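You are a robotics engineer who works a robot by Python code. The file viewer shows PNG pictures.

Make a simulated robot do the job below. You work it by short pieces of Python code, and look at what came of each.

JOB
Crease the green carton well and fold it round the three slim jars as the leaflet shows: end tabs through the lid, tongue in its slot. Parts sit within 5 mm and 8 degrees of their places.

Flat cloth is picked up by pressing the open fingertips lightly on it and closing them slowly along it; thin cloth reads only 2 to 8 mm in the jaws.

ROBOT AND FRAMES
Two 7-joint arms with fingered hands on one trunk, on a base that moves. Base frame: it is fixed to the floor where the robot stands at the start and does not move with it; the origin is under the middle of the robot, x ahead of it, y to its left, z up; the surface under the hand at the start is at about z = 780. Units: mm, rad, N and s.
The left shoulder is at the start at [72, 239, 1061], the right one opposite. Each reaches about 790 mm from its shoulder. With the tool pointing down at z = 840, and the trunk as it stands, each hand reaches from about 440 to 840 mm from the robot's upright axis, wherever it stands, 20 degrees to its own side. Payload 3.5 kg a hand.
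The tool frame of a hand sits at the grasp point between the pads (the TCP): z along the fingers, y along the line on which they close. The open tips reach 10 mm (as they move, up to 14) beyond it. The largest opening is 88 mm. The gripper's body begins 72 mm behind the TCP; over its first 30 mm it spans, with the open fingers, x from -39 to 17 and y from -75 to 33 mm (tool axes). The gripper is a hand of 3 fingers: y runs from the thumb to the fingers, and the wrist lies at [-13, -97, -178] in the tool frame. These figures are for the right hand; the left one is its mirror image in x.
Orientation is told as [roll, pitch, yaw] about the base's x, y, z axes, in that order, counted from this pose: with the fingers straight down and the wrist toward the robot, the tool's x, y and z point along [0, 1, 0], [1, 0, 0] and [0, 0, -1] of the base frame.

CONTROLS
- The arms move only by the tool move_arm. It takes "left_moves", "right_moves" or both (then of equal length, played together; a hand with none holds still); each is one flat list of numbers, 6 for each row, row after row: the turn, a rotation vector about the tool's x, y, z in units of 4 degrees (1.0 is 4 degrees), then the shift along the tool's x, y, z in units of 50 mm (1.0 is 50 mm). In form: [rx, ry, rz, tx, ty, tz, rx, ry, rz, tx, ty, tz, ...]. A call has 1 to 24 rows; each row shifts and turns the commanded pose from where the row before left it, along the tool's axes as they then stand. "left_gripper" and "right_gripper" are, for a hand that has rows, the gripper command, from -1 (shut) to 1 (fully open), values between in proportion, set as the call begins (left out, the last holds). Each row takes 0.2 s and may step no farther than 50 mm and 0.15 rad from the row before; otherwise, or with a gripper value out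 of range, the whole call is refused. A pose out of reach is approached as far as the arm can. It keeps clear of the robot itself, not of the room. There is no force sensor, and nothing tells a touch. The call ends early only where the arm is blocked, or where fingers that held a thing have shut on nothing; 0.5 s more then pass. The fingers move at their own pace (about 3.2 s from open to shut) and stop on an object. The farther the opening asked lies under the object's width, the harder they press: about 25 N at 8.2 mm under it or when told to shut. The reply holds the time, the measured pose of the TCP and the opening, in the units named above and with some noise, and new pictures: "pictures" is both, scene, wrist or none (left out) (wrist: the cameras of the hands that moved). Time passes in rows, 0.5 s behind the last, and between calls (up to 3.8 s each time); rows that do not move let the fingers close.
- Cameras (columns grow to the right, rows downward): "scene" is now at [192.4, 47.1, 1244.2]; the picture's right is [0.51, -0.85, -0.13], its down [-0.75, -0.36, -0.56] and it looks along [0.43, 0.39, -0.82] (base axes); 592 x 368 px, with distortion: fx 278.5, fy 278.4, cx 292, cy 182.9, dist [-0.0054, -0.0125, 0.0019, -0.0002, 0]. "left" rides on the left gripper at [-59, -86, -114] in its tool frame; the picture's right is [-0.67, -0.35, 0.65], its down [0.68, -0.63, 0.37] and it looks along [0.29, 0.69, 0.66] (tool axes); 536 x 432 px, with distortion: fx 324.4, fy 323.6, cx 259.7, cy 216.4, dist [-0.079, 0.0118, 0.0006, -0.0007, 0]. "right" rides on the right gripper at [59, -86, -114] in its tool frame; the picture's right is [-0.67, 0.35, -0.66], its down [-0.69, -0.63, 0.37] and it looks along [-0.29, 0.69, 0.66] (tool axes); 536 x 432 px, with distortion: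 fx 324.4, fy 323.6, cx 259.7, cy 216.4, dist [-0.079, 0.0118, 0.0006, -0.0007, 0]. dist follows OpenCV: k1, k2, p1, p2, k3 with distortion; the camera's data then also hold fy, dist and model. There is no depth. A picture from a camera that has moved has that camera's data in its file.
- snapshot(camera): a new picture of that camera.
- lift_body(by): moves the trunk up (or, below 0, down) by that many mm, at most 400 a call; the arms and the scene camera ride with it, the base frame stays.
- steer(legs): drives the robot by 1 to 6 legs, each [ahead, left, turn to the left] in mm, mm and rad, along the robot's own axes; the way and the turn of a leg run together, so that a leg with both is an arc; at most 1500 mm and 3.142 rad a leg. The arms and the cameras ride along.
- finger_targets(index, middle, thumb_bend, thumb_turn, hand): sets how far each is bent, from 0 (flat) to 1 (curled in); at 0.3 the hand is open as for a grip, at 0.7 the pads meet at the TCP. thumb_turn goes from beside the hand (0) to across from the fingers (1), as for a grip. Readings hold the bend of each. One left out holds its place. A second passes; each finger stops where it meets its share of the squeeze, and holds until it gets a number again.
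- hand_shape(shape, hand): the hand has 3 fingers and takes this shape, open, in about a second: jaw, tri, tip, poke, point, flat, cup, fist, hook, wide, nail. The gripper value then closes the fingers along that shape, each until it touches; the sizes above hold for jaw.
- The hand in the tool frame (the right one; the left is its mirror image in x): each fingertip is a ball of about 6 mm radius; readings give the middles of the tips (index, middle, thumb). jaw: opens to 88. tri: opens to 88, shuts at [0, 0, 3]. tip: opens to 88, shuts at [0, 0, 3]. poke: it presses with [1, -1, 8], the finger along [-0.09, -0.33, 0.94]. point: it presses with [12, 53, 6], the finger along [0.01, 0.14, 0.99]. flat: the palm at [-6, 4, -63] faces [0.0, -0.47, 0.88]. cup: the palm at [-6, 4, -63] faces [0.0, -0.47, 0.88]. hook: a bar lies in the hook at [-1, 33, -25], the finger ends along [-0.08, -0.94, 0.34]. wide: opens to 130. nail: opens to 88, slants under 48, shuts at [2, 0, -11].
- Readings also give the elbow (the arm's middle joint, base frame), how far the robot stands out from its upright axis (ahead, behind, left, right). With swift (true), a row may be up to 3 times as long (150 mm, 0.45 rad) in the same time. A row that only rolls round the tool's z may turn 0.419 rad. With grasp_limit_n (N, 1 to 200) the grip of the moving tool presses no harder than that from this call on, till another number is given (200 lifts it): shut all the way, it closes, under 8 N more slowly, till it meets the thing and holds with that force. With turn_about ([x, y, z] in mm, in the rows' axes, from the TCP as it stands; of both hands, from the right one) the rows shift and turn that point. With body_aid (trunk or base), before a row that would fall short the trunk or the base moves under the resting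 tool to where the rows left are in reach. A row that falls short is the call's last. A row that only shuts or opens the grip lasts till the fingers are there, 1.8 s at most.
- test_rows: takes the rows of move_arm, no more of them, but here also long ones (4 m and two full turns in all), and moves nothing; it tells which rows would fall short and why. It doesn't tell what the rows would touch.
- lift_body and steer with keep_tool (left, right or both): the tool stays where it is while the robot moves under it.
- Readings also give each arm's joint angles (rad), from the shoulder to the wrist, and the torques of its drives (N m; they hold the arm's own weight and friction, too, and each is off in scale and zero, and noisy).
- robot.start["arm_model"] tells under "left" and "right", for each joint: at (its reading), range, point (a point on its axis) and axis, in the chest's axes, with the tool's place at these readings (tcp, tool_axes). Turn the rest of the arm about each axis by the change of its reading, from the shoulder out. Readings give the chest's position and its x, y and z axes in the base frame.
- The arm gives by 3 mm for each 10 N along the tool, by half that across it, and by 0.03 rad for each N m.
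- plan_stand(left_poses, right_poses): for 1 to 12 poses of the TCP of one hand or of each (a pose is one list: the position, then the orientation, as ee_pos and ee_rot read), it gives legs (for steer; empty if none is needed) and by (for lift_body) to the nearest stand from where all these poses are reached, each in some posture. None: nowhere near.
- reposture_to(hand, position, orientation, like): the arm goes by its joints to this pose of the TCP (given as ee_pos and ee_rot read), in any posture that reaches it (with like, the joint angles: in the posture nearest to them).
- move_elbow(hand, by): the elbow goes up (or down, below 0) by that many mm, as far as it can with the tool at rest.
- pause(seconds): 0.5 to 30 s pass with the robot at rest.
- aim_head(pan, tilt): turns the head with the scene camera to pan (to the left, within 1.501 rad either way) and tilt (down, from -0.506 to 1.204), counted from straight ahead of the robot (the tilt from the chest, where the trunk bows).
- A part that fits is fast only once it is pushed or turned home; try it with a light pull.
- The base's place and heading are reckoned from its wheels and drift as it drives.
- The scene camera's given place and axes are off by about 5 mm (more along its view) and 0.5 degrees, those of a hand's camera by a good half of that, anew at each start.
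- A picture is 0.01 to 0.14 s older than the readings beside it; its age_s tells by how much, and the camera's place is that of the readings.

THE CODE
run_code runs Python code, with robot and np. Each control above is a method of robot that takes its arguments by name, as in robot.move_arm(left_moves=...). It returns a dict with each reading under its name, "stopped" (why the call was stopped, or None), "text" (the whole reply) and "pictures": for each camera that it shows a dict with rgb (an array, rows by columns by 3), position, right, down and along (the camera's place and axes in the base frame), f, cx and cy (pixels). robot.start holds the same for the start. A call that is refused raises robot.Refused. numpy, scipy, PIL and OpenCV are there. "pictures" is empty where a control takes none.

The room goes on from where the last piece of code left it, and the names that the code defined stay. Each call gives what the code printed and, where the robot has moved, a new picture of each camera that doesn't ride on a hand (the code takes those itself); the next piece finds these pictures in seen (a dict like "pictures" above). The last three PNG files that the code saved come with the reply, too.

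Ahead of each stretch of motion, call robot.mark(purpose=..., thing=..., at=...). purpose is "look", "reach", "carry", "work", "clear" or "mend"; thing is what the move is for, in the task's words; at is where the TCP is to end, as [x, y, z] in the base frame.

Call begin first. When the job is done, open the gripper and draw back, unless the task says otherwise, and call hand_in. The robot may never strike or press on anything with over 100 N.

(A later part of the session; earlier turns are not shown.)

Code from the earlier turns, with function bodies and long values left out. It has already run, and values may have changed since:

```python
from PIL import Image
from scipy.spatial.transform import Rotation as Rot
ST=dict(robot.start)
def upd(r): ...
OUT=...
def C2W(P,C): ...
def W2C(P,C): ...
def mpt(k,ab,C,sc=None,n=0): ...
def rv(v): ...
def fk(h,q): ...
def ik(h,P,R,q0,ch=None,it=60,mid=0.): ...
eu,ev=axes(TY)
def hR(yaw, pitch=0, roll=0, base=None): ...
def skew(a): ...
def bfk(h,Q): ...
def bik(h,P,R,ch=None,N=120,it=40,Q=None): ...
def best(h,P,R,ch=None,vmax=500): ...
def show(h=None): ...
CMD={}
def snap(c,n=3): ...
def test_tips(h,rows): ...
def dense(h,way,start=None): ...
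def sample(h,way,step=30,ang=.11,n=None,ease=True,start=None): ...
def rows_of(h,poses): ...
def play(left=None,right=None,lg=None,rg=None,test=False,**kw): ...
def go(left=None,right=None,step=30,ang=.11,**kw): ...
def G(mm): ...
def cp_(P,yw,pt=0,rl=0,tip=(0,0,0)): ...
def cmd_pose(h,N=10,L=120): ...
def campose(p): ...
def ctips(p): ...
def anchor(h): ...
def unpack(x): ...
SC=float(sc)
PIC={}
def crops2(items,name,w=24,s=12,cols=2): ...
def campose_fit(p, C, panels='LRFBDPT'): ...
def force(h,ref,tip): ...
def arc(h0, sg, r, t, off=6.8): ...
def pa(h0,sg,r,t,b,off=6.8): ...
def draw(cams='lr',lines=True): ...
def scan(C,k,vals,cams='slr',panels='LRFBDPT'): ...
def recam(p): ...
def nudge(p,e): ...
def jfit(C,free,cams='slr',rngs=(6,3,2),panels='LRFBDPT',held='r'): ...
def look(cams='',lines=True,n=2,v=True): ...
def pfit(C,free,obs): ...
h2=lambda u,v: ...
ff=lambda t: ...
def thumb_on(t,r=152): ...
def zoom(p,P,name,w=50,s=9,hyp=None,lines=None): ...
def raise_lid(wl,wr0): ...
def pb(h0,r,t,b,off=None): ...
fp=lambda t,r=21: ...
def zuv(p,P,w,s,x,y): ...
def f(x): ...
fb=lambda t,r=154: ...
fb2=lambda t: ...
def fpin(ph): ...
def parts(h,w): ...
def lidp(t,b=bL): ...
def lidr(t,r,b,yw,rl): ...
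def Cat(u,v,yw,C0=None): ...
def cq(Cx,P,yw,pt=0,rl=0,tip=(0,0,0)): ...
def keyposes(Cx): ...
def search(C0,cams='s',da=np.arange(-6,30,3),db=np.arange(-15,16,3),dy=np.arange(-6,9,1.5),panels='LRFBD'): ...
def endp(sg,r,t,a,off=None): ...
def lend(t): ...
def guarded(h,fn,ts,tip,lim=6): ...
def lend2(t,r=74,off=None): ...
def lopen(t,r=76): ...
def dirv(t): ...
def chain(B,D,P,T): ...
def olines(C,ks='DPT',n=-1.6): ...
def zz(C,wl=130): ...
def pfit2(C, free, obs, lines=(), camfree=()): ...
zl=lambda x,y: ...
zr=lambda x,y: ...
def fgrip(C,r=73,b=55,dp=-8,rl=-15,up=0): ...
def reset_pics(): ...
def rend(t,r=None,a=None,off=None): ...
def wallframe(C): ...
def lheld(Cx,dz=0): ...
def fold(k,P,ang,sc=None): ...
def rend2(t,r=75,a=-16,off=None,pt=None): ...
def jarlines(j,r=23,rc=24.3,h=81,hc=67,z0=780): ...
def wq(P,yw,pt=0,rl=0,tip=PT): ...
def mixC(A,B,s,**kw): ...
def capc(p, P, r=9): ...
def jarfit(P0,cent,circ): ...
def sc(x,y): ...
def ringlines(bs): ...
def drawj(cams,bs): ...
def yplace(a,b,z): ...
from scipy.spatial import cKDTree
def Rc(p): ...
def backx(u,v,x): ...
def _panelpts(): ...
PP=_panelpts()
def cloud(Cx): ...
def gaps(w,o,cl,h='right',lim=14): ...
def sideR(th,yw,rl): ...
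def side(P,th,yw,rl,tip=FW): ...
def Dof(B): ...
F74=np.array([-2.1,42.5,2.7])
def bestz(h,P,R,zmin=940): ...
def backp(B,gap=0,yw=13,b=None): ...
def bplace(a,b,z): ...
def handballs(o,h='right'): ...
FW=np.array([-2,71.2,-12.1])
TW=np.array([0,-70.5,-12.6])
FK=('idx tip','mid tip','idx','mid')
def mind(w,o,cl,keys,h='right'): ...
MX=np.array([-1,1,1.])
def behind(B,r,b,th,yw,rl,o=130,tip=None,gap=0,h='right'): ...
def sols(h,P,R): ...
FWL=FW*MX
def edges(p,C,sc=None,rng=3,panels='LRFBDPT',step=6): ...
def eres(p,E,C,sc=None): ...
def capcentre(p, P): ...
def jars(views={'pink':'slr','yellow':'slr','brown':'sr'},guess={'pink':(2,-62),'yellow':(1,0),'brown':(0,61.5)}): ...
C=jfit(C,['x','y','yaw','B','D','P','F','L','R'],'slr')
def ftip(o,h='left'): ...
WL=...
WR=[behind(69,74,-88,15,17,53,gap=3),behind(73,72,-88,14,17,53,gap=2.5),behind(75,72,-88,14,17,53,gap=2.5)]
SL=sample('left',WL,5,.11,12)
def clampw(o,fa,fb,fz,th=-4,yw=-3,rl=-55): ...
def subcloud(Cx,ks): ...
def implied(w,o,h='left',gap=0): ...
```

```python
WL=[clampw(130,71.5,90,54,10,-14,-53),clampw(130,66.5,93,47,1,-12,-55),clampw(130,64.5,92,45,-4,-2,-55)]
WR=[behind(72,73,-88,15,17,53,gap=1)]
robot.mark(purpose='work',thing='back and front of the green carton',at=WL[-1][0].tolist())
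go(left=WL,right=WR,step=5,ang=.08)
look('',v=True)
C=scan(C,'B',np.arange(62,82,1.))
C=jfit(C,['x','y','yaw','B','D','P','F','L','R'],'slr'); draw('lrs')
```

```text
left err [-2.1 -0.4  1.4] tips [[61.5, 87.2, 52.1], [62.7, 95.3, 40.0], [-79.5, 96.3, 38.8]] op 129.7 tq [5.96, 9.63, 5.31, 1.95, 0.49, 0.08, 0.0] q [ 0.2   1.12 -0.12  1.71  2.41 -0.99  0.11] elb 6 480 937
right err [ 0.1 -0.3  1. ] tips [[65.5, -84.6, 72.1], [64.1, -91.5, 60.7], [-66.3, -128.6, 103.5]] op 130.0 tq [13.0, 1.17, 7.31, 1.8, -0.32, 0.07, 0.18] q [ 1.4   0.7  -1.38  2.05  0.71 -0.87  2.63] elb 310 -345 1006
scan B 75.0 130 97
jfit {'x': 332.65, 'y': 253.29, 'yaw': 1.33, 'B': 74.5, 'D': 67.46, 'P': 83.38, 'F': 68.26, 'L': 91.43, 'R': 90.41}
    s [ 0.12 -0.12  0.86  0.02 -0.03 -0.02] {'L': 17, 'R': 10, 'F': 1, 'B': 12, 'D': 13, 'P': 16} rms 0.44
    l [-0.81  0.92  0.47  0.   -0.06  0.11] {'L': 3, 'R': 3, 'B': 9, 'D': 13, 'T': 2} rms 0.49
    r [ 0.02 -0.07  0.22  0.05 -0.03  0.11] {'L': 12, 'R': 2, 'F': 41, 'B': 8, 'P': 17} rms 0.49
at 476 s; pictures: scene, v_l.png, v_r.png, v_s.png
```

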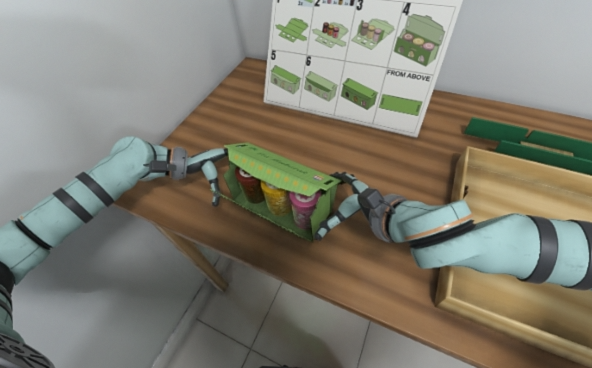

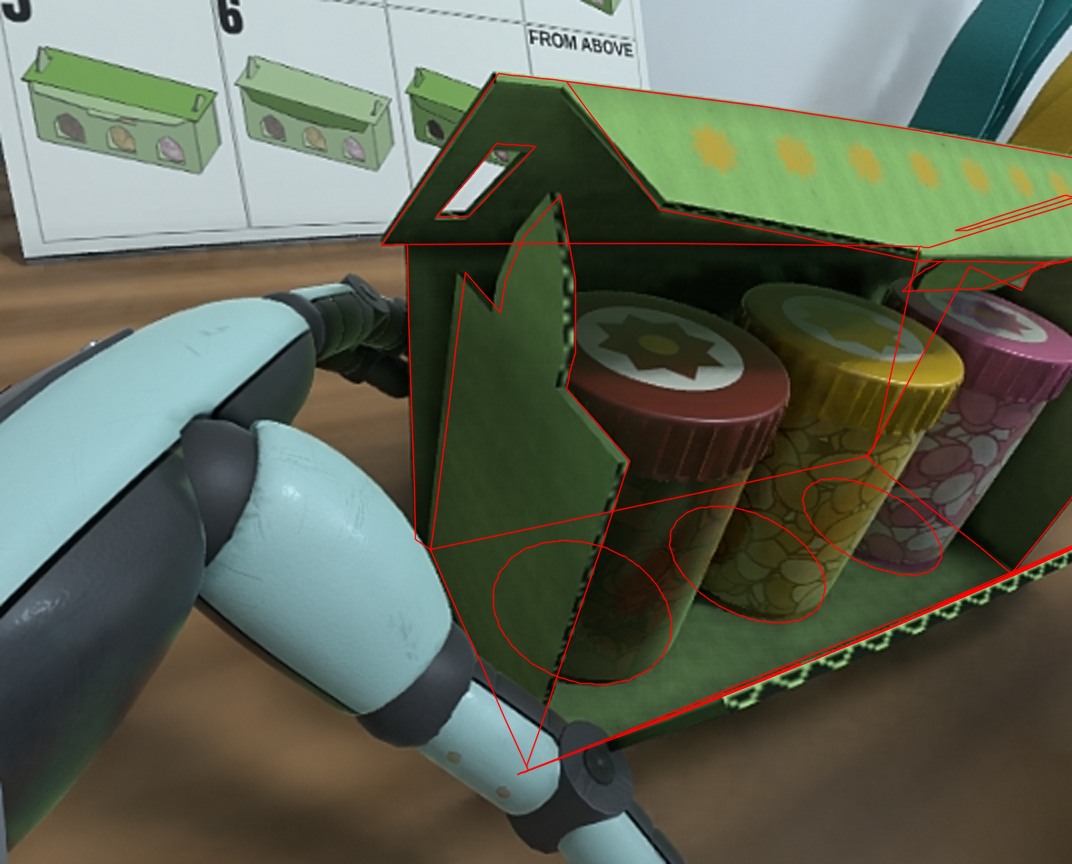

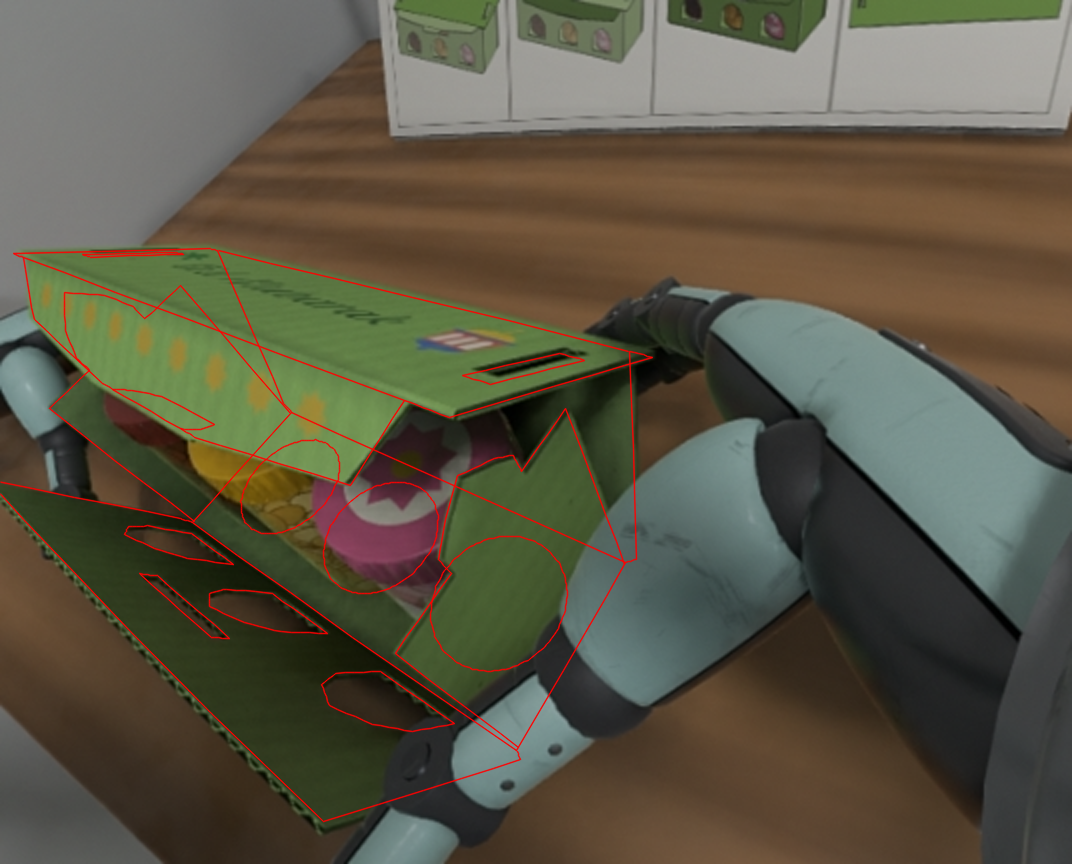

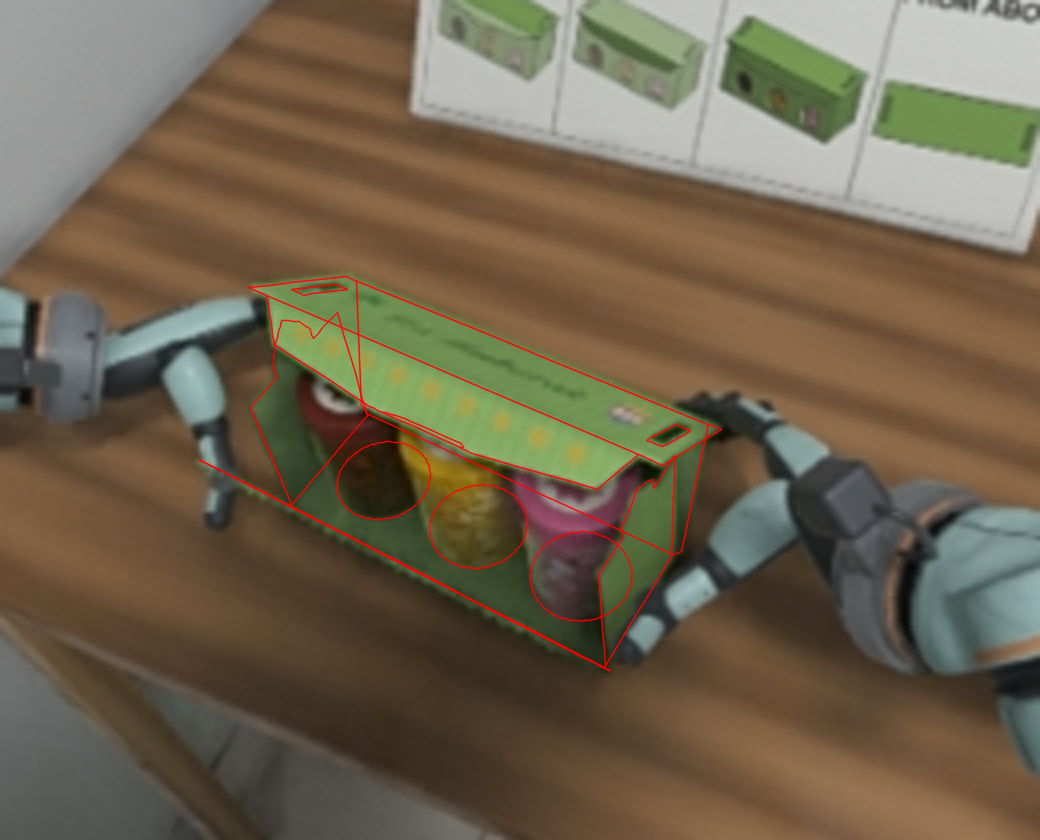

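```python
hb=handballs(130,'right'); print({k:v.round(0)[::max(1,len(v)//6)].tolist() for k,v in hb.items() if 'th' in k}); print(hb.keys())
print('flap',(np.array(OUT['P'][0])*SC).round(1).tolist()); print('tongue',(np.array(OUT['T'][0])*SC).round(1).tolist())
print('tabR',W2C(mpt('R',OUT['R'][0],C),C).round(1).tolist())
print([ (j['range']) for j in robot.start['arm_model']['right']['joints']] if 'joints' in robot.start['arm_model']['right'] else robot.start['arm_model']['right'].keys())
def hookpt(B,D,P,s=15,b=-86,off=6.5):
    L,E,Q,T=chain(B,D,P,83); m=E+s*dirv(B+D+P)+off*dirv(B+D+P+90); return (m[0],b,m[1])
Cx=dict(C,B=82,F=82); cl=cloud(Cx); hp=hookpt(82,67.5,84,off=9); print(np.round(hp,1))
for th in (15,0,-25):
  for yw in (0,-15,-30):
    for rl in (60,75):
        w=side(hp,th,yw,rl,TW); print(th,yw,rl,gaps(w,130,cl,'right',9),bestz('right',*w))
```

```text
{'th tip': [[0.0, -70.0, -12.0, 6.0], [0.0, -68.0, -15.0, 7.0], [0.0, -67.0, -18.0, 7.0], [0.0, -65.0, -20.0, 7.0], [0.0, -63.0, -22.0, 7.0], [0.0, -61.0, -25.0, 7.0], [0.0, -59.0, -28.0, 7.0], [0.0, -57.0, -30.0, 7.0]], 'thumb': [[0.0, -57.0, -30.0, 9.0], [0.0, -53.0, -37.0, 9.0], [0.0, -49.0, -44.0, 10.0], [0.0, -45.0, -51.0, 10.0], [0.0, -43.0, -55.0, 10.0], [-1.0, -36.0, -61.0, 12.0], [-2.0, -29.0, -66.0, 14.0], [-3.0, -22.0, -72.0, 16.0]]}
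dict_keys(['idx tip', 'mid tip', 'th tip', 'idx', 'mid', 'thumb', 'palm', 'cam'])
flap [[195.3, 96.1], [215.1, 84.9], [223.3, 27.2], [223.3, 20.1]]
tongue [[223.3, 20.1], [228.6, 20.1], [235.4, 15.2], [235.4, -15.2], [228.6, -20.1], [223.3, -20.1]]
tabR [[31.7, -96.1, 0.0], [31.7, -95.5, 86.4], [11.6, -95.5, 86.4], [11.6, -95.4, 93.2], [7.0, -95.4, 98.0], [-2.7, -95.4, 104.8], [-12.4, -95.4, 98.0], [-17.1, -95.4, 93.2], [-17.1, -95.5, 86.4], [-37.2, -95.5, 86.4], [-37.2, -96.1, 0.0]]
dict_keys(['at', 'range', 'point', 'axis', 'slides', 'tcp', 'tool_axes'])
[-22.2 -86.  107.3]
15 0 60 {'th tip': '-3.1D', 'thumb': '-9.7D'} mg 0.22 [ 1.24  0.53 -1.19  1.93  0.66 -1.17  2.79] elb z 952 (max 1004)
15 0 75 {'th tip': '0.3R', 'thumb': '-3.7D'} none
15 -15 60 {'th tip': '-1.9D', 'thumb': '-6.1D'} none
15 -15 75 {'th tip': '2.3D', 'thumb': '-0.7D'} none
15 -30 60 {'th tip': '-0.5D', 'thumb': '-4.0D'} none
15 -30 75 {'th tip': '2.8P', 'thumb': '1.5D'} none
0 0 60 {'th tip': '-5.3D', 'thumb': '-9.3D'} mg 0.16 [ 1.28  0.54 -1.26  1.98  0.42 -1.24  2.84] elb z 960 (max 995)
0 0 75 {'th tip': '-1.8D', 'thumb': '-6.5D'} none
0 -15 60 {'th tip': '-3.1D', 'thumb': '-7.5D'} none
0 -15 75 {'th tip': '0.7D', 'thumb': '-2.4D'} none
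0 -30 60 {'th tip': '-0.6D', 'thumb': '-3.9D'} none
0 -30 75 {'th tip': '2.7P', 'thumb': '1.3D'} none
-25 0 60 {'th tip': '-7.1D', 'thumb': '-9.1D'} mg 0.22 [ 1.25  0.51 -1.32  2.02  0.03 -1.36  2.78] elb z 948 (max 994)
-25 0 75 {'th tip': '-4.8D', 'thumb': '-9.0D'} none
-25 -15 60 {'th tip': '-3.5D', 'thumb': '-7.6D'} none
-25 -15 75 {'th tip': '-0.7D', 'thumb': '-3.7D'} none
-25 -30 60 {'th tip': '0.6D', 'thumb': '-2.3D'} none
-25 -30 75 {'th tip': '2.4P', 'thumb': '1.6D'} none
at 476 s; pictures: none, as the robot has not moved
```

```python
IP=np.array([12.,52.2,0.]); ROD=np.array([.01,.14,.99]); ROD/=np.linalg.norm(ROD)
_y=np.array([0,1.,0]); _y-=ROD*(_y@ROD); _y/=np.linalg.norm(_y); R0p=np.array([ROD,np.cross(_y,ROD),_y])
def rodw(P,az,s,ph,tip=None):
    R=rv([0,0,C['yaw']+np.radians(az)])@rv([0,np.radians(s),0])@rv([np.radians(ph),0,0])@R0p
    return (C2W(P,C)-R@(IP if tip is None else tip),R)
WRI=np.array([-13,-97,-178.]); CAMR=np.array([59,-86,-114.])
print(robot.start['arm_model']['right']['range'])
for P in ((-30,-80,107),(-28,-60,95)):
  for az in (80,92):
    for s,ph in ((20,60),(26,45),(28,30),(32,15),(36,0),(42,10)):
        w=rodw(P,az,s,ph); wr=w[0]+w[1]@WRI
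        print(az,s,ph,'wrist u %.0f v %.0f z %.0f'%(wr@eu,wr@ev,wr[2]),'cam',W2C(w[0]+w[1]@CAMR,C).round(0),'turn %.0f'%np.degrees(Rot.from_matrix(CMD['right'][1].T@w[1]).magnitude()) if 'Rot' in globals() else '',bestz('right',*w))
```

```text
[[-1.15192, 2.96706], [-0.40143, 2.56563], [-2.56563, 2.56563], [0.03491, 2.51327], [-2.86234, 2.86234], [-2.86234, 2.86234], [-3.00197, 3.00197]]
80 20 60 wrist u 173 v -50 z 879 cam [-179. -186.  134.] turn 40 none
80 26 45 wrist u 194 v -66 z 882 cam [-172. -198.  118.] turn 50 mg 0.20 [ 1.29  0.57 -1.68  2.17 -0.28 -1.32  2.8 ] elb z 955 (max 993)
80 28 30 wrist u 220 v -81 z 877 cam [-157. -214.   98.] turn 62 mg 0.28 [ 1.39  0.63 -1.77  2.13 -0.44 -1.19  2.72] elb z 987 (max 1040)
80 32 15 wrist u 249 v -94 z 887 cam [-136. -231.   88.] turn 75 mg 0.40 [ 1.38  0.71 -1.71  2.11 -0.56 -0.9   2.44] elb z 997 (max 1097)
80 36 0 wrist u 281 v -102 z 905 cam [-108. -247.   87.] turn 89 mg 0.43 [ 1.68  0.71 -1.94  2.08 -0.69 -0.87  2.56] elb z 1074 (max 1148)
80 42 10 wrist u 261 v -94 z 928 cam [-127. -238.  113.] turn 79 mg 0.35 [ 1.83  0.66 -2.04  2.17 -0.36 -1.02  2.65] elb z 1113 (max 1164)
92 20 60 wrist u 213 v -77 z 879 cam [-154. -215.  134.] turn 40 mg 0.02 [ 1.24  0.63 -1.63  2.15 -0.42 -1.04  2.98] elb z 952 (max 955)
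92 26 45 wrist u 237 v -89 z 882 cam [-145. -225.  118.] turn 52 mg 0.29 [ 1.24  0.69 -1.59  2.12 -0.51 -0.85  2.71] elb z 960 (max 1011)
92 28 30 wrist u 265 v -98 z 877 cam [-127. -238.   98.] turn 66 mg 0.31 [ 1.29  0.73 -1.62  2.06 -0.77 -0.69  2.69] elb z 977 (max 1036)
92 32 15 wrist u 297 v -105 z 887 cam [-102. -250.   88.] turn 80 mg 0.51 [ 1.11  0.75 -1.35  2.   -0.82 -0.26  2.19] elb z 943 (max 1072)
92 36 0 wrist u 329 v -106 z 905 cam [ -72. -259.   87.] turn 94 mg 0.58 [ 1.15  0.76 -1.28  1.93  0.67 -0.    0.4 ] elb z 954 (max 1093)
92 42 10 wrist u 308 v -103 z 928 cam [ -92. -254.  113.] turn 84 mg 0.47 [ 1.1   0.75 -1.2   2.04  0.6  -0.31  0.75] elb z 943 (max 1142)
80 20 60 wrist u 178 v -30 z 867 cam [-177. -166.  122.] turn 40 none
80 26 45 wrist u 198 v -46 z 870 cam [-170. -178.  106.] turn 50 mg 0.21 [ 1.27  0.5  -1.67  2.08 -0.3  -1.29  2.8 ] elb z 944 (max 983)
80 28 30 wrist u 224 v -61 z 865 cam [-155. -194.   86.] turn 62 mg 0.30 [ 1.36  0.56 -1.75  2.05 -0.45 -1.15  2.71] elb z 973 (max 1028)
80 32 15 wrist u 254 v -74 z 875 cam [-134. -211.   76.] turn 75 mg 0.48 [ 1.36  0.64 -1.7   2.03 -0.57 -0.89  2.44] elb z 984 (max 1085)
80 36 0 wrist u 285 v -82 z 893 cam [-106. -227.   75.] turn 89 mg 0.51 [ 1.56  0.67 -1.82  2.   -0.69 -0.77  2.43] elb z 1039 (max 1134)
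80 42 10 wrist u 265 v -74 z 916 cam [-125. -218.  101.] turn 79 mg 0.42 [ 1.66  0.65 -1.87  2.09 -0.33 -0.9   2.43] elb z 1065 (max 1152)
92 20 60 wrist u 218 v -58 z 867 cam [-152. -195.  122.] turn 40 mg 0.00 [ 1.24  0.56 -1.63  2.06 -0.44 -1.03  3.  ] elb z 944 (max 944)
92 26 45 wrist u 241 v -69 z 870 cam [-143. -205.  106.] turn 52 mg 0.24 [ 1.27  0.62 -1.62  2.04 -0.53 -0.87  2.77] elb z 957 (max 999)
92 28 30 wrist u 270 v -79 z 865 cam [-125. -218.   86.] turn 66 mg 0.14 [ 1.41  0.64 -1.76  1.97 -0.77 -0.81  2.86] elb z 995 (max 1023)
92 32 15 wrist u 301 v -85 z 875 cam [-100. -230.   76.] turn 80 mg 0.48 [ 1.26  0.69 -1.52  1.92 -1.   -0.4   2.53] elb z 966 (max 1058)
92 36 0 wrist u 334 v -87 z 893 cam [ -70. -239.   75.] turn 94 mg 0.27 [ 1.27  0.71 -1.44  1.86 -1.53 -0.15  2.74] elb z 974 (max 1079)
92 42 10 wrist u 312 v -83 z 916 cam [ -90. -234.  101.] turn 84 mg 0.55 [ 1.13  0.69 -1.25  1.97  0.48 -0.28  0.86] elb z 941 (max 1129)
at 476 s; pictures: none, as the robot has not moved
```

```python
p0=W2C(CMD['right'][0]+CMD['right'][1]@FW,C)
r1=side(p0+[3,-30,12],12,15,54); r2=rodw((-27,-138,128),85,30,22)
cl=cloud(dict(C,B=78,F=72))
SRr=sample('right',[r1,r2],15,.11)
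for w in SRr: print(W2C(w[0]+w[1]@FW,C).round(0),W2C(w[0]+w[1]@TW,C).round(0),gaps(w,130,cl,'right',20))
ok=go(right=[r1,r2],step=15,test=True)
assert ok
lA=clampw(125,64.5,91,45,-4,-2,-55); lB=clampw(94,52,88,42,-4,-3,-55)
robot.mark(purpose='work',thing='front and back of the green carton',at=lB[0].tolist())
go(left=[lA],right=[r1],step=15,lg=.92,grasp_limit_n=5)
print(ST['left_opening'],ST['right_opening'])
```

```text
[ 65. -93.  68.] [ -67. -132.  104.] {'idx tip': '8.9B', 'mid tip': '10.8B', 'idx': '9.7B', 'mid': '13.5B'}
[  68. -107.   74.] [ -65. -144.  107.] {'idx tip': '10.8B', 'mid tip': '15.5B', 'idx': '13.1D'}
[  69. -117.   80.] [ -65. -155.  107.] {'idx tip': '12.5D', 'mid tip': '19.4D', 'idx': '19.4D'}
[  66. -119.   87.] [ -68. -161.  100.] {'idx tip': '10.9D', 'mid tip': '16.2D', 'idx': '20.0D'}
[  63. -120.   94.] [ -71. -167.   94.] {'idx tip': '12.3D', 'mid tip': '14.6D'}
[  58. -121.  100.] [ -73. -173.   88.] {'idx tip': '15.1D', 'mid tip': '15.3D'}
[  53. -123.  107.] [ -75. -179.   81.] {'idx tip': '17.6D', 'mid tip': '18.0D'}
[  47. -125.  113.] [ -76. -185.   75.] {'idx tip': '19.7D'}
[  40. -127.  119.] [ -76. -191.   69.] {}
[  33. -129.  125.] [ -76. -196.   63.] {}
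[  25. -131.  130.] [ -75. -201.   58.] {}
[  16. -134.  135.] [ -73. -206.   53.] {}
[   8. -136.  139.] [ -72. -211.   49.] {}
[  -2. -139.  143.] [ -69. -216.   45.] {}
[  -7. -141.  145.] [ -68. -218.   43.] {}
15 rows: ['every row is in reach']
123.6 130.0
at 477 s; pictures: scene
```

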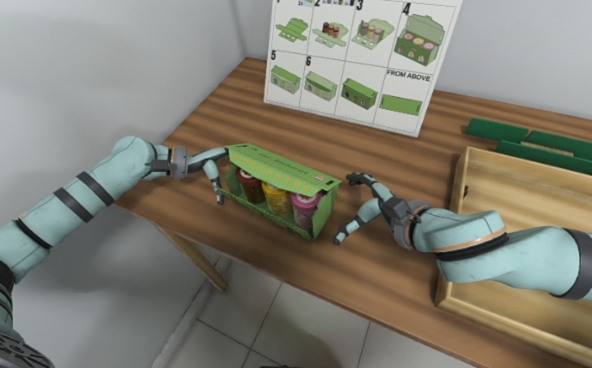

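```python
GW=lambda mm:-1+2*mm/130
go(left=[lB],right=[r2],step=15,lg=GW(95))
print(ST['left_opening'])
robot.mark(purpose='reach',thing='flap of the green carton',at=r2[0].tolist())
r=upd(robot.hand_shape(shape='point',hand='right'))
look('',v=True)
C=scan(C,'B',np.arange(72,88,1.)); C=scan(C,'F',np.arange(68,92,1.))
C=jfit(C,['x','y','yaw','B','D','P','F','L','R'],'slr'); draw('lrs')
P_,R_=campose(PIC['r']); print(((ctips(PIC['r'])-P_)@R_).round(1))
```

```text
105.8
left err [-2.5 -1.6  1.2] tips [[46.6, 82.5, 47.9], [50.1, 88.9, 36.4], [-51.1, 89.9, 37.9]] op 85.5 tq [5.54, 10.39, 5.19, 2.21, 0.38, 0.04, 0.03] q [ 0.23  1.13 -0.12  1.69  2.43 -1.01  0.12] elb 9 479 941
right err [-1.4 -1.8 -0.3] tips [[-27.9, -139.3, 129.7], [-36.4, -214.7, 108.1], [-41.7, -170.0, 124.0]] op 0.0 tq [9.49, 2.52, 5.9, 4.47, -0.24, -0.26, 0.26] q [ 1.04  0.93 -1.37  2.27 -0.63 -0.56  2.23] elb 245 -441 961
scan B 85.0 56 34
scan F 87.0 103 65
jfit {'x': 334.47, 'y': 252.18, 'yaw': 2.29, 'B': 90.09, 'D': 63.41, 'P': 93.98, 'F': 84.81, 'L': 89.94, 'R': 86.04}
    s [-0.17 -0.12  0.53 -0.   -0.    0.  ] {'L': 1, 'R': 13, 'F': 22, 'B': 12, 'D': 10, 'P': 2} rms 1.23
    l [ 0.44  0.8  -1.71  0.56 -0.03 -0.33] {'L': 4, 'F': 9, 'B': 9, 'P': 3, 'T': 1} rms 1.35
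    r [ 0.55  0.    0.71 -0.14 -0.09  0.35] {'L': 4, 'R': 16, 'F': 22, 'B': 12, 'D': 3, 'P': 12} rms 1.42
[[ 12.4  54.1  -0.8]
 [ -7.7  -6.2 -47.5]
 [ 14.6  27.4 -22. ]]
at 482 s; pictures: scene, v_l.png, v_r.png, v_s.png
```

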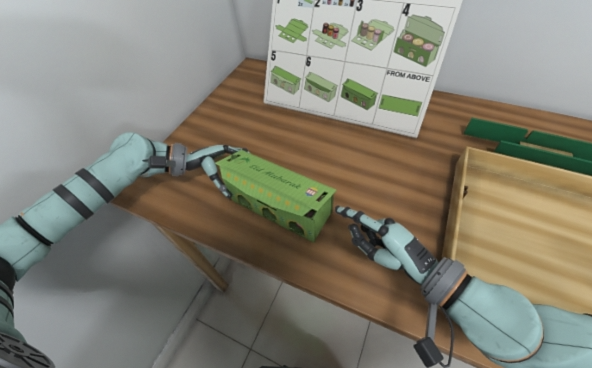

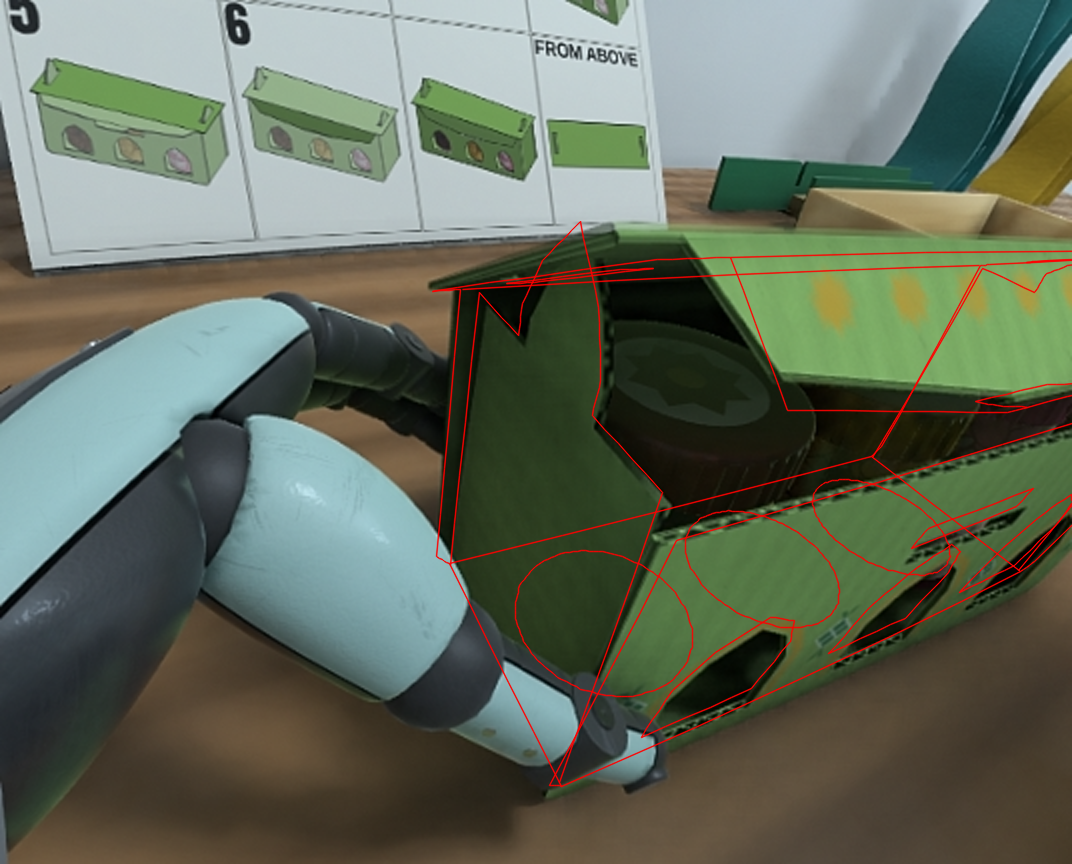

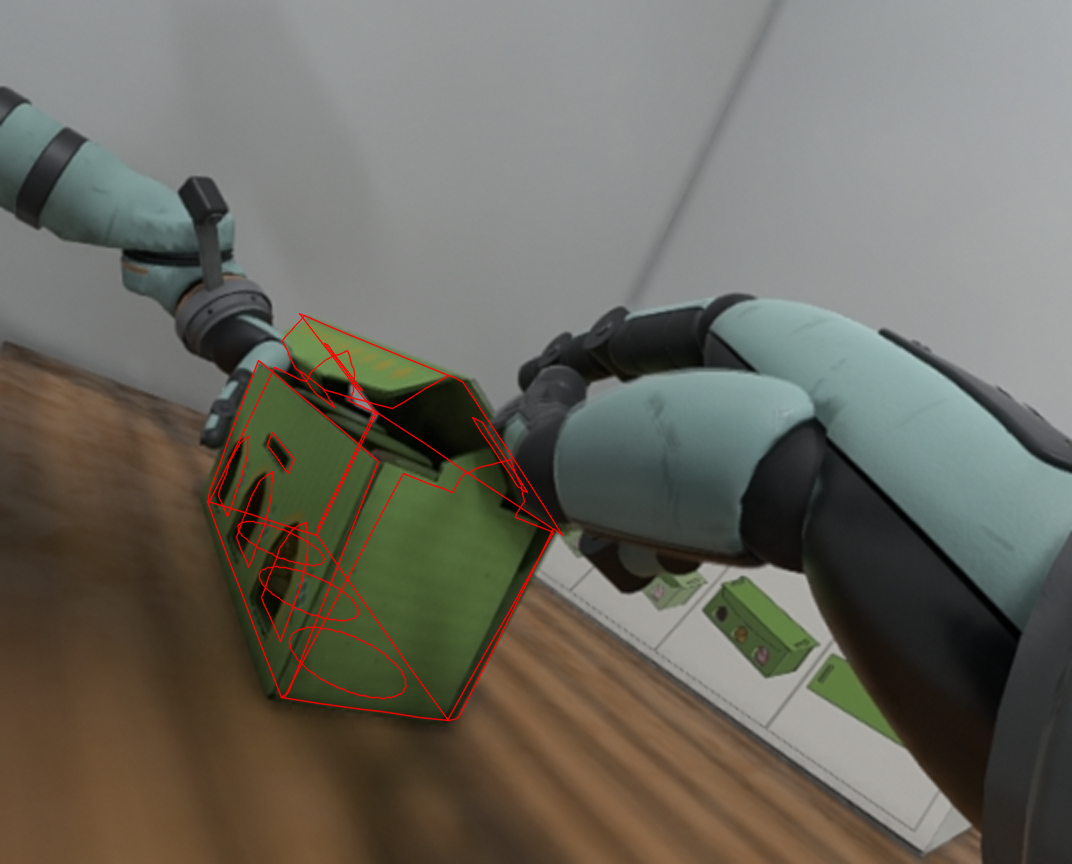

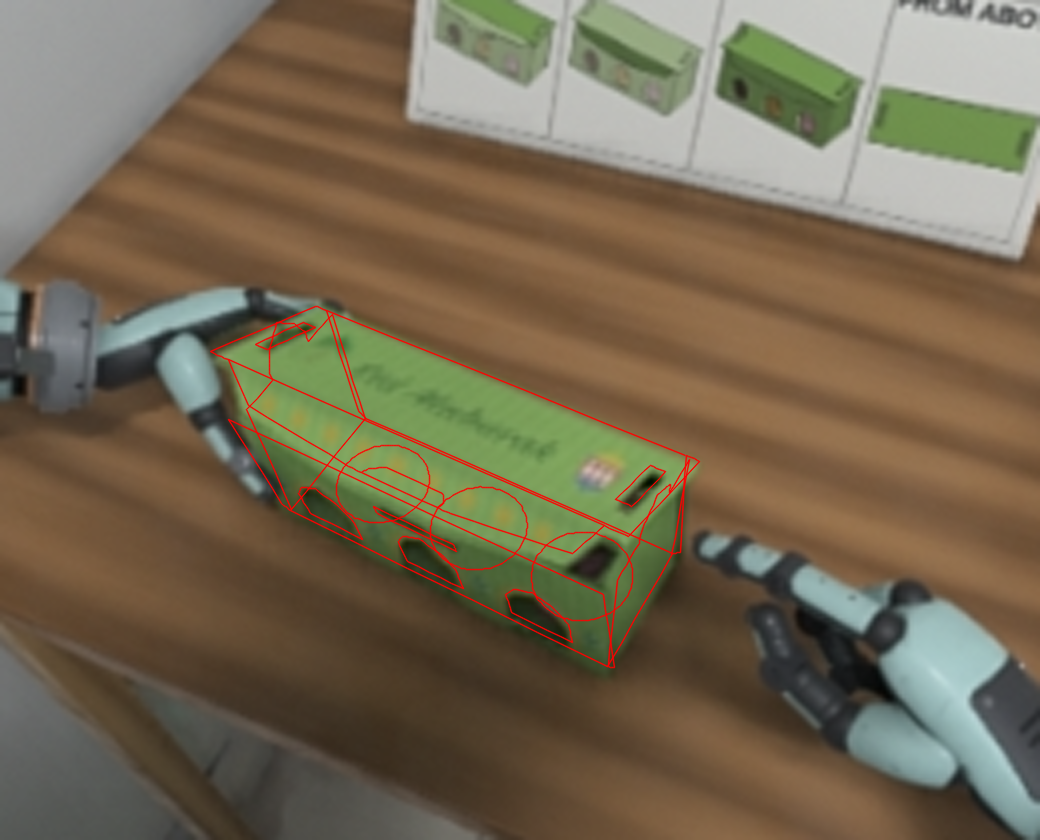

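```python
Cbad=dict(C); C=dict(C,x=332.65,y=253.29,yaw=np.radians(1.33),B=86.,F=84.,D=60.,P=84.,L=91.4,R=90.4)
look('',v=True,n=4)
_=zoom(PIC['l'],C2W((-5,93,100),C),'z_l.png',80,6.5)
_=zoom(PIC['r'],C2W((-30,-60,85),C),'z_r.png',100,5.2)
_=zoom(PIC['s'],C2W((-5,0,85),C),'z_s.png',70,7.5)
```

```text
left err [-2.6 -1.5  1.2] tips [[46.5, 82.6, 47.9], [50.0, 89.1, 36.4], [-51.2, 90.0, 37.9]] op 85.5 tq [5.54, 10.39, 5.19, 2.21, 0.38, 0.04, 0.03] q [ 0.23  1.13 -0.12  1.69  2.43 -1.01  0.12] elb 9 479 941
right err [-1.4 -1.8 -0.3] tips [[-27.9, -139.3, 129.7], [-36.4, -214.7, 108.1], [-41.7, -170.0, 124.0]] op 0.0 tq [9.49, 2.52, 5.9, 4.47, -0.24, -0.26, 0.26] q [ 1.04  0.93 -1.37  2.27 -0.63 -0.56  2.23] elb 245 -441 961
at 482 s; pictures: z_l.png, z_r.png, z_s.png
```

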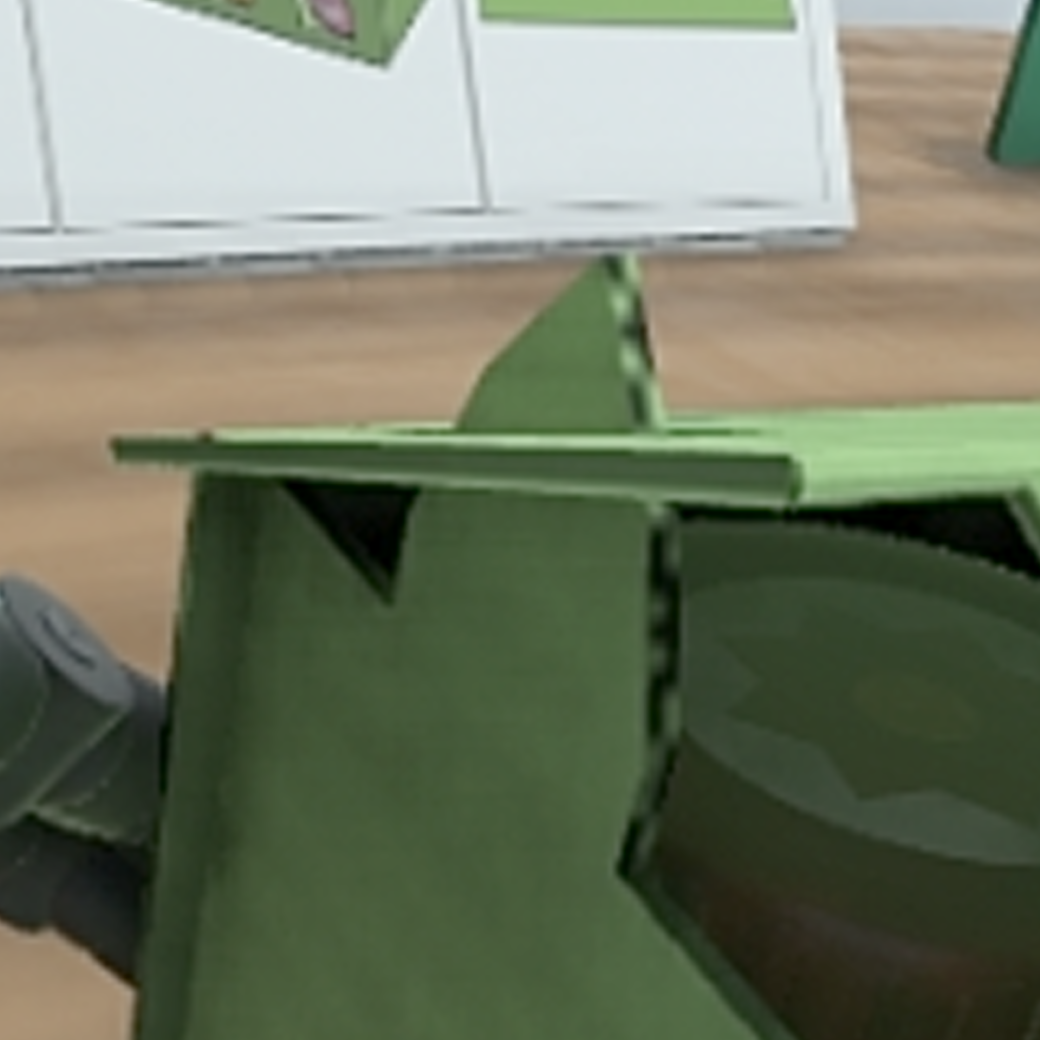

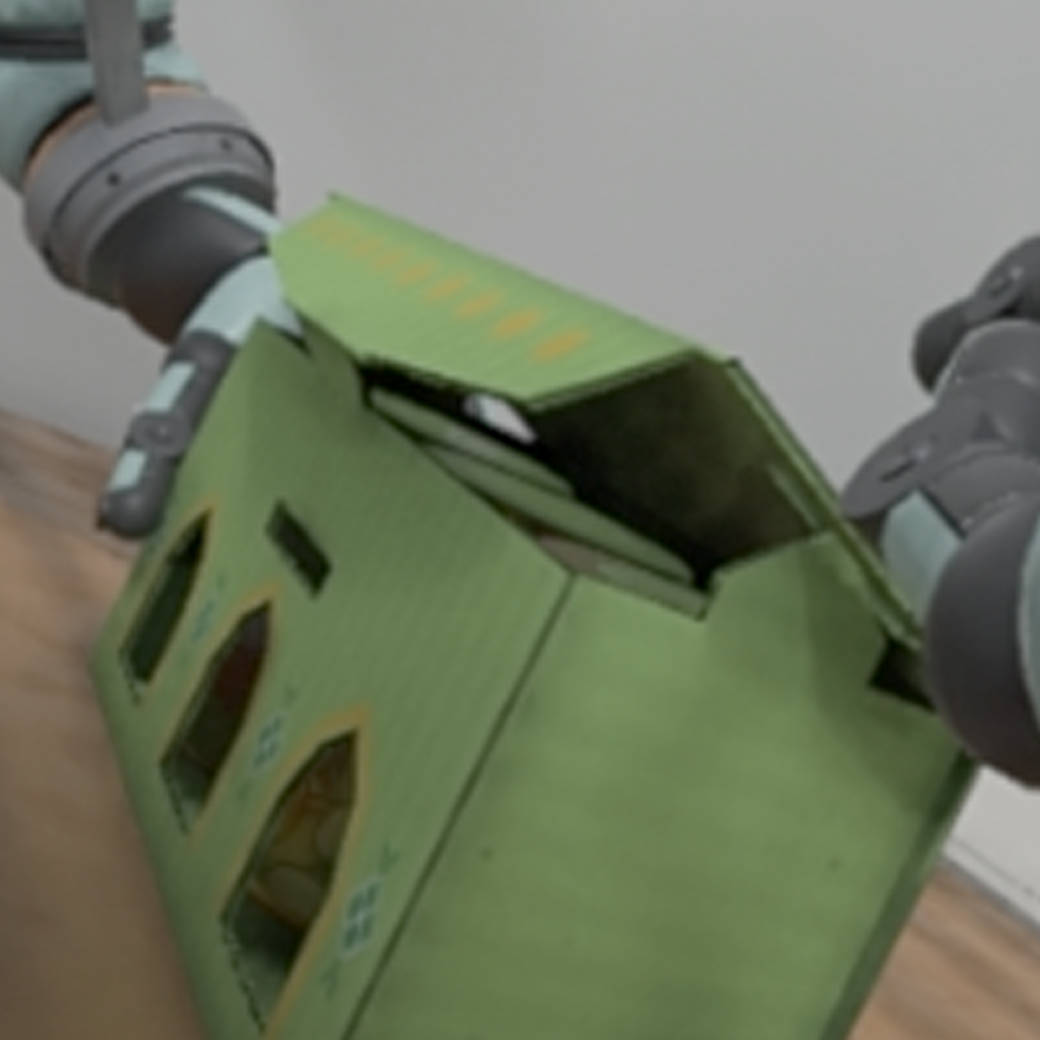

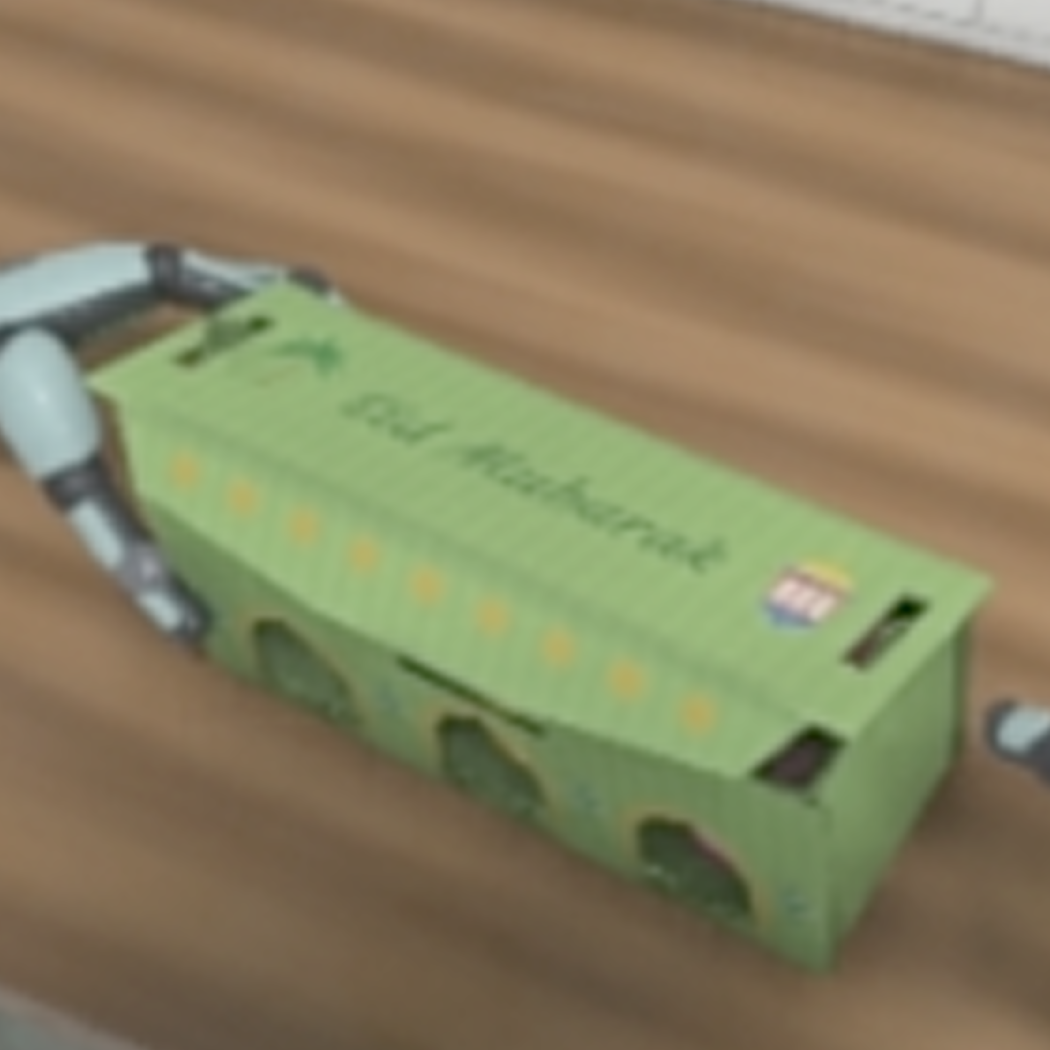

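```python
r=robot.snapshot(camera='left'); print(r['text'][:1500])
C=dict(C,B=90.,F=90.,D=66.,P=83.)
C=scan(C,'D',np.arange(58,74,1.)); C=scan(C,'P',np.arange(70,100,1.))
C=jfit(C,['x','y','yaw','B','D','P','F','L','R'],'slr'); draw('lr')
Pt=C2W((-43,-15,87),C)
a=zoom(PIC['r'],Pt,None,26,20); b=zoom(PIC['r'],Pt,None,26,20,lines=olines(C))
Image.fromarray(np.hstack([a,b])).save('z_r.png')
```

```text
taken
scan D 68.0 88 81
scan P 71.0 93 89
jfit {'x': 332.6, 'y': 251.87, 'yaw': 2.47, 'B': 93.18, 'D': 62.79, 'P': 107.55, 'F': 90.3, 'L': 88.37, 'R': 88.48}
    s [-0.01 -0.23  0.1  -0.04 -0.01  0.  ] {'L': 13, 'R': 12, 'F': 29, 'B': 11, 'D': 12, 'P': 3} rms 0.94
    l [ 0.24  0.26 -1.64  0.15  0.08 -0.27] {'L': 7, 'R': 1, 'F': 6, 'B': 8} rms 1.37
    r [-0.2   1.5   0.17  0.12  0.09  0.15] {'L': 8, 'R': 15, 'F': 13, 'B': 12, 'D': 3, 'P': 4} rms 1.49
at 482 s; pictures: v_l.png, v_r.png
```

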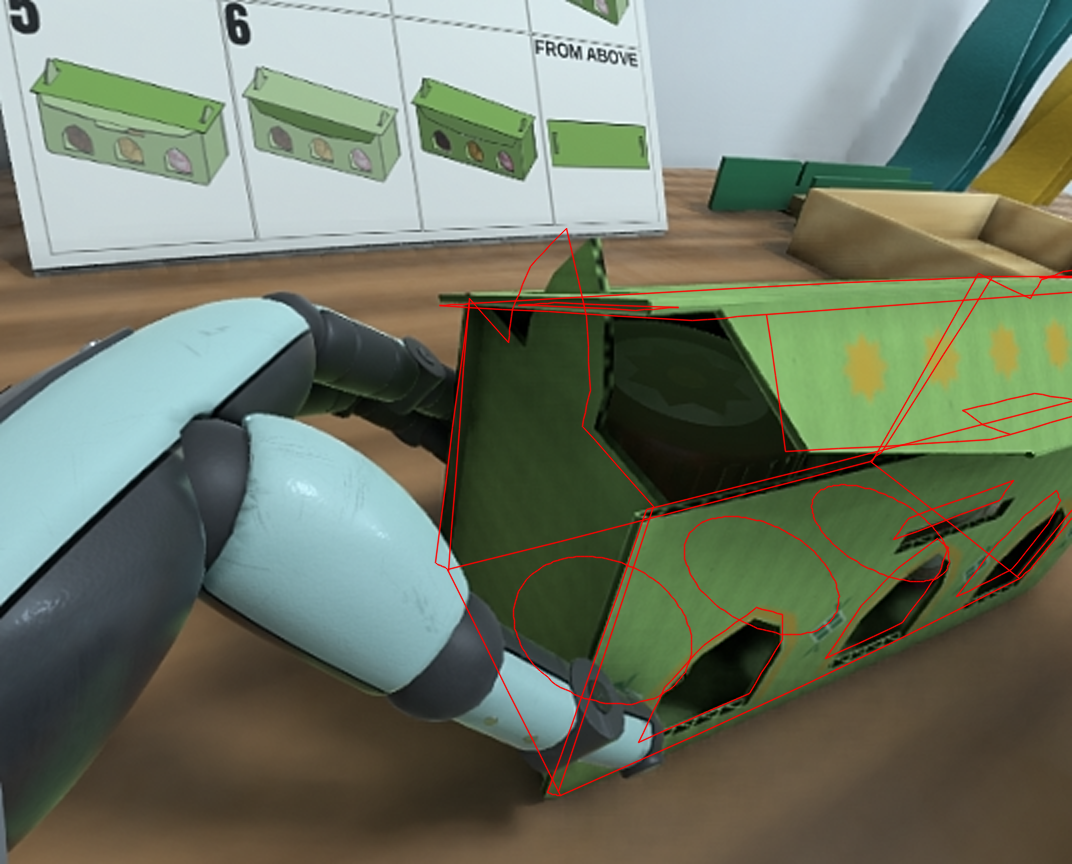

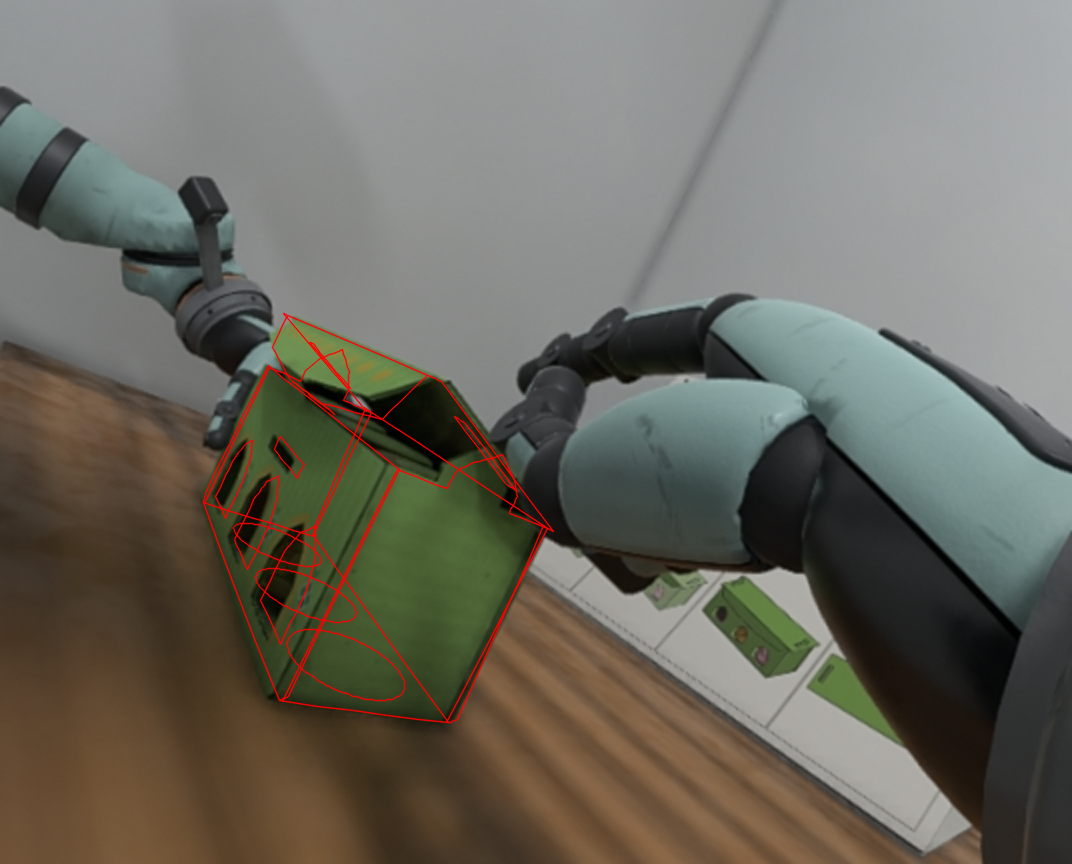

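```python
Cz=dict(C,x=332.65,y=253.29,yaw=np.radians(1.33),B=90.,F=90.,D=66.,P=83.,L=91.4,R=90.4,T=83.)
pl,pr,ps=[PIC[c].get('base',PIC[c]) for c in 'lrs']
zl=lambda x,y:zuv(pl,C2W((-5,93,100),Cz),80,6.5,x,y); zr=lambda x,y:zuv(pr,C2W((-30,-60,85),Cz),100,5.2,x,y); zs=lambda x,y:zuv(ps,C2W((-5,0,85),Cz),70,7.5,x,y)
U=lambda a,b:(a/SC,b/SC); O=-1.6
obs=[(pl,'L',U(-2.7,210),O,zl(607,255)),(pl,'L',U(-17.1,182.5),O,zl(617,872)),(pl,'L',U(11.6,182.5),O,zl(392,605)),
(pl,'D',U(119.7,106.8),O,zl(112,437)),(pl,'D',U(195.3,106.8),O,zl(792,457)),(pl,'F',U(-125,100.3),O,h2(641,519)),(pl,'F',U(-38.2,100.3),O,h2(548,797)),(pl,'P',U(215.1,84.9),O,h2(808,450)),
(pr,'F',U(-125,-100.3),O,zr(573,572)),(pr,'F',U(-125,100.3),O,zr(258,320)),(pr,'F',U(-38.2,100.3),O,zr(90,657)),(pr,'F',U(-38.2,-100.3),O,h2(269,695)),
(pr,'R',U(-17.1,-182.5),O,zr(706,620)),(pr,'R',U(11.6,-182.5),O,zr(868,683)),(pr,'D',U(195.3,-106.8),O,zr(733,360)),(pr,'D',U(195.3,106.8),O,zr(332,193)),(pr,'P',U(215.1,-84.9),O,zr(532,403)),(pr,'P',U(215.1,84.9),O,zr(272,240)),(pr,'B',U(32.5,-100.3),O,h2(455,722)),
(ps,'D',U(119.7,-106.8),O,zs(992,580)),(ps,'D',U(195.3,106.8),O,zs(85,380)),(ps,'D',U(119.7,106.8),O,zs(292,283)),(ps,'F',U(-38.2,-100.3),O,zs(826,972))]
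c1=pfit2(Cz,['x','y','yaw','B','D','P','F','L','R'],obs,camfree=[pl,pr,ps])
C=c1
for c,p in zip('lrs',(pl,pr,ps)): PIC[c]=p
draw('lr')
Pt=C2W((-43,-15,87),C)
a=zoom(PIC['r'],Pt,'z_r.png',26,20)
```

```text
pfit2 {'x': 333.88, 'y': 250.98, 'yaw': 1.28, 'B': 90.18, 'D': 65.67, 'P': 82.7, 'F': 90.25, 'L': 92.23, 'R': 90.92} [ 0.3  1.8 -0.1 -1.1 -0.6  0.4 -2.8  0.7 -0.6 -1.1  3.1 -2.1 -0.8  0.2 -0.   1.8  0.4 -0.7  1.4 -1.2  1.1  0.6  1.1  1.5 -0.2  0.  -0.2  0.4  0.5 -1.5  0.9
 -1.1 -1.1  0.2 -0.3  0.7 -2.4  0.9  0.8 -0.1 -0.2 -1.  -1.1 -0.8  0.6  1. ] [-0.5  2.7  1.7 -0.3 -2.4  0.1  0.7 -0.3  1.8]
at 482 s; pictures: v_l.png, v_r.png, z_r.png
```

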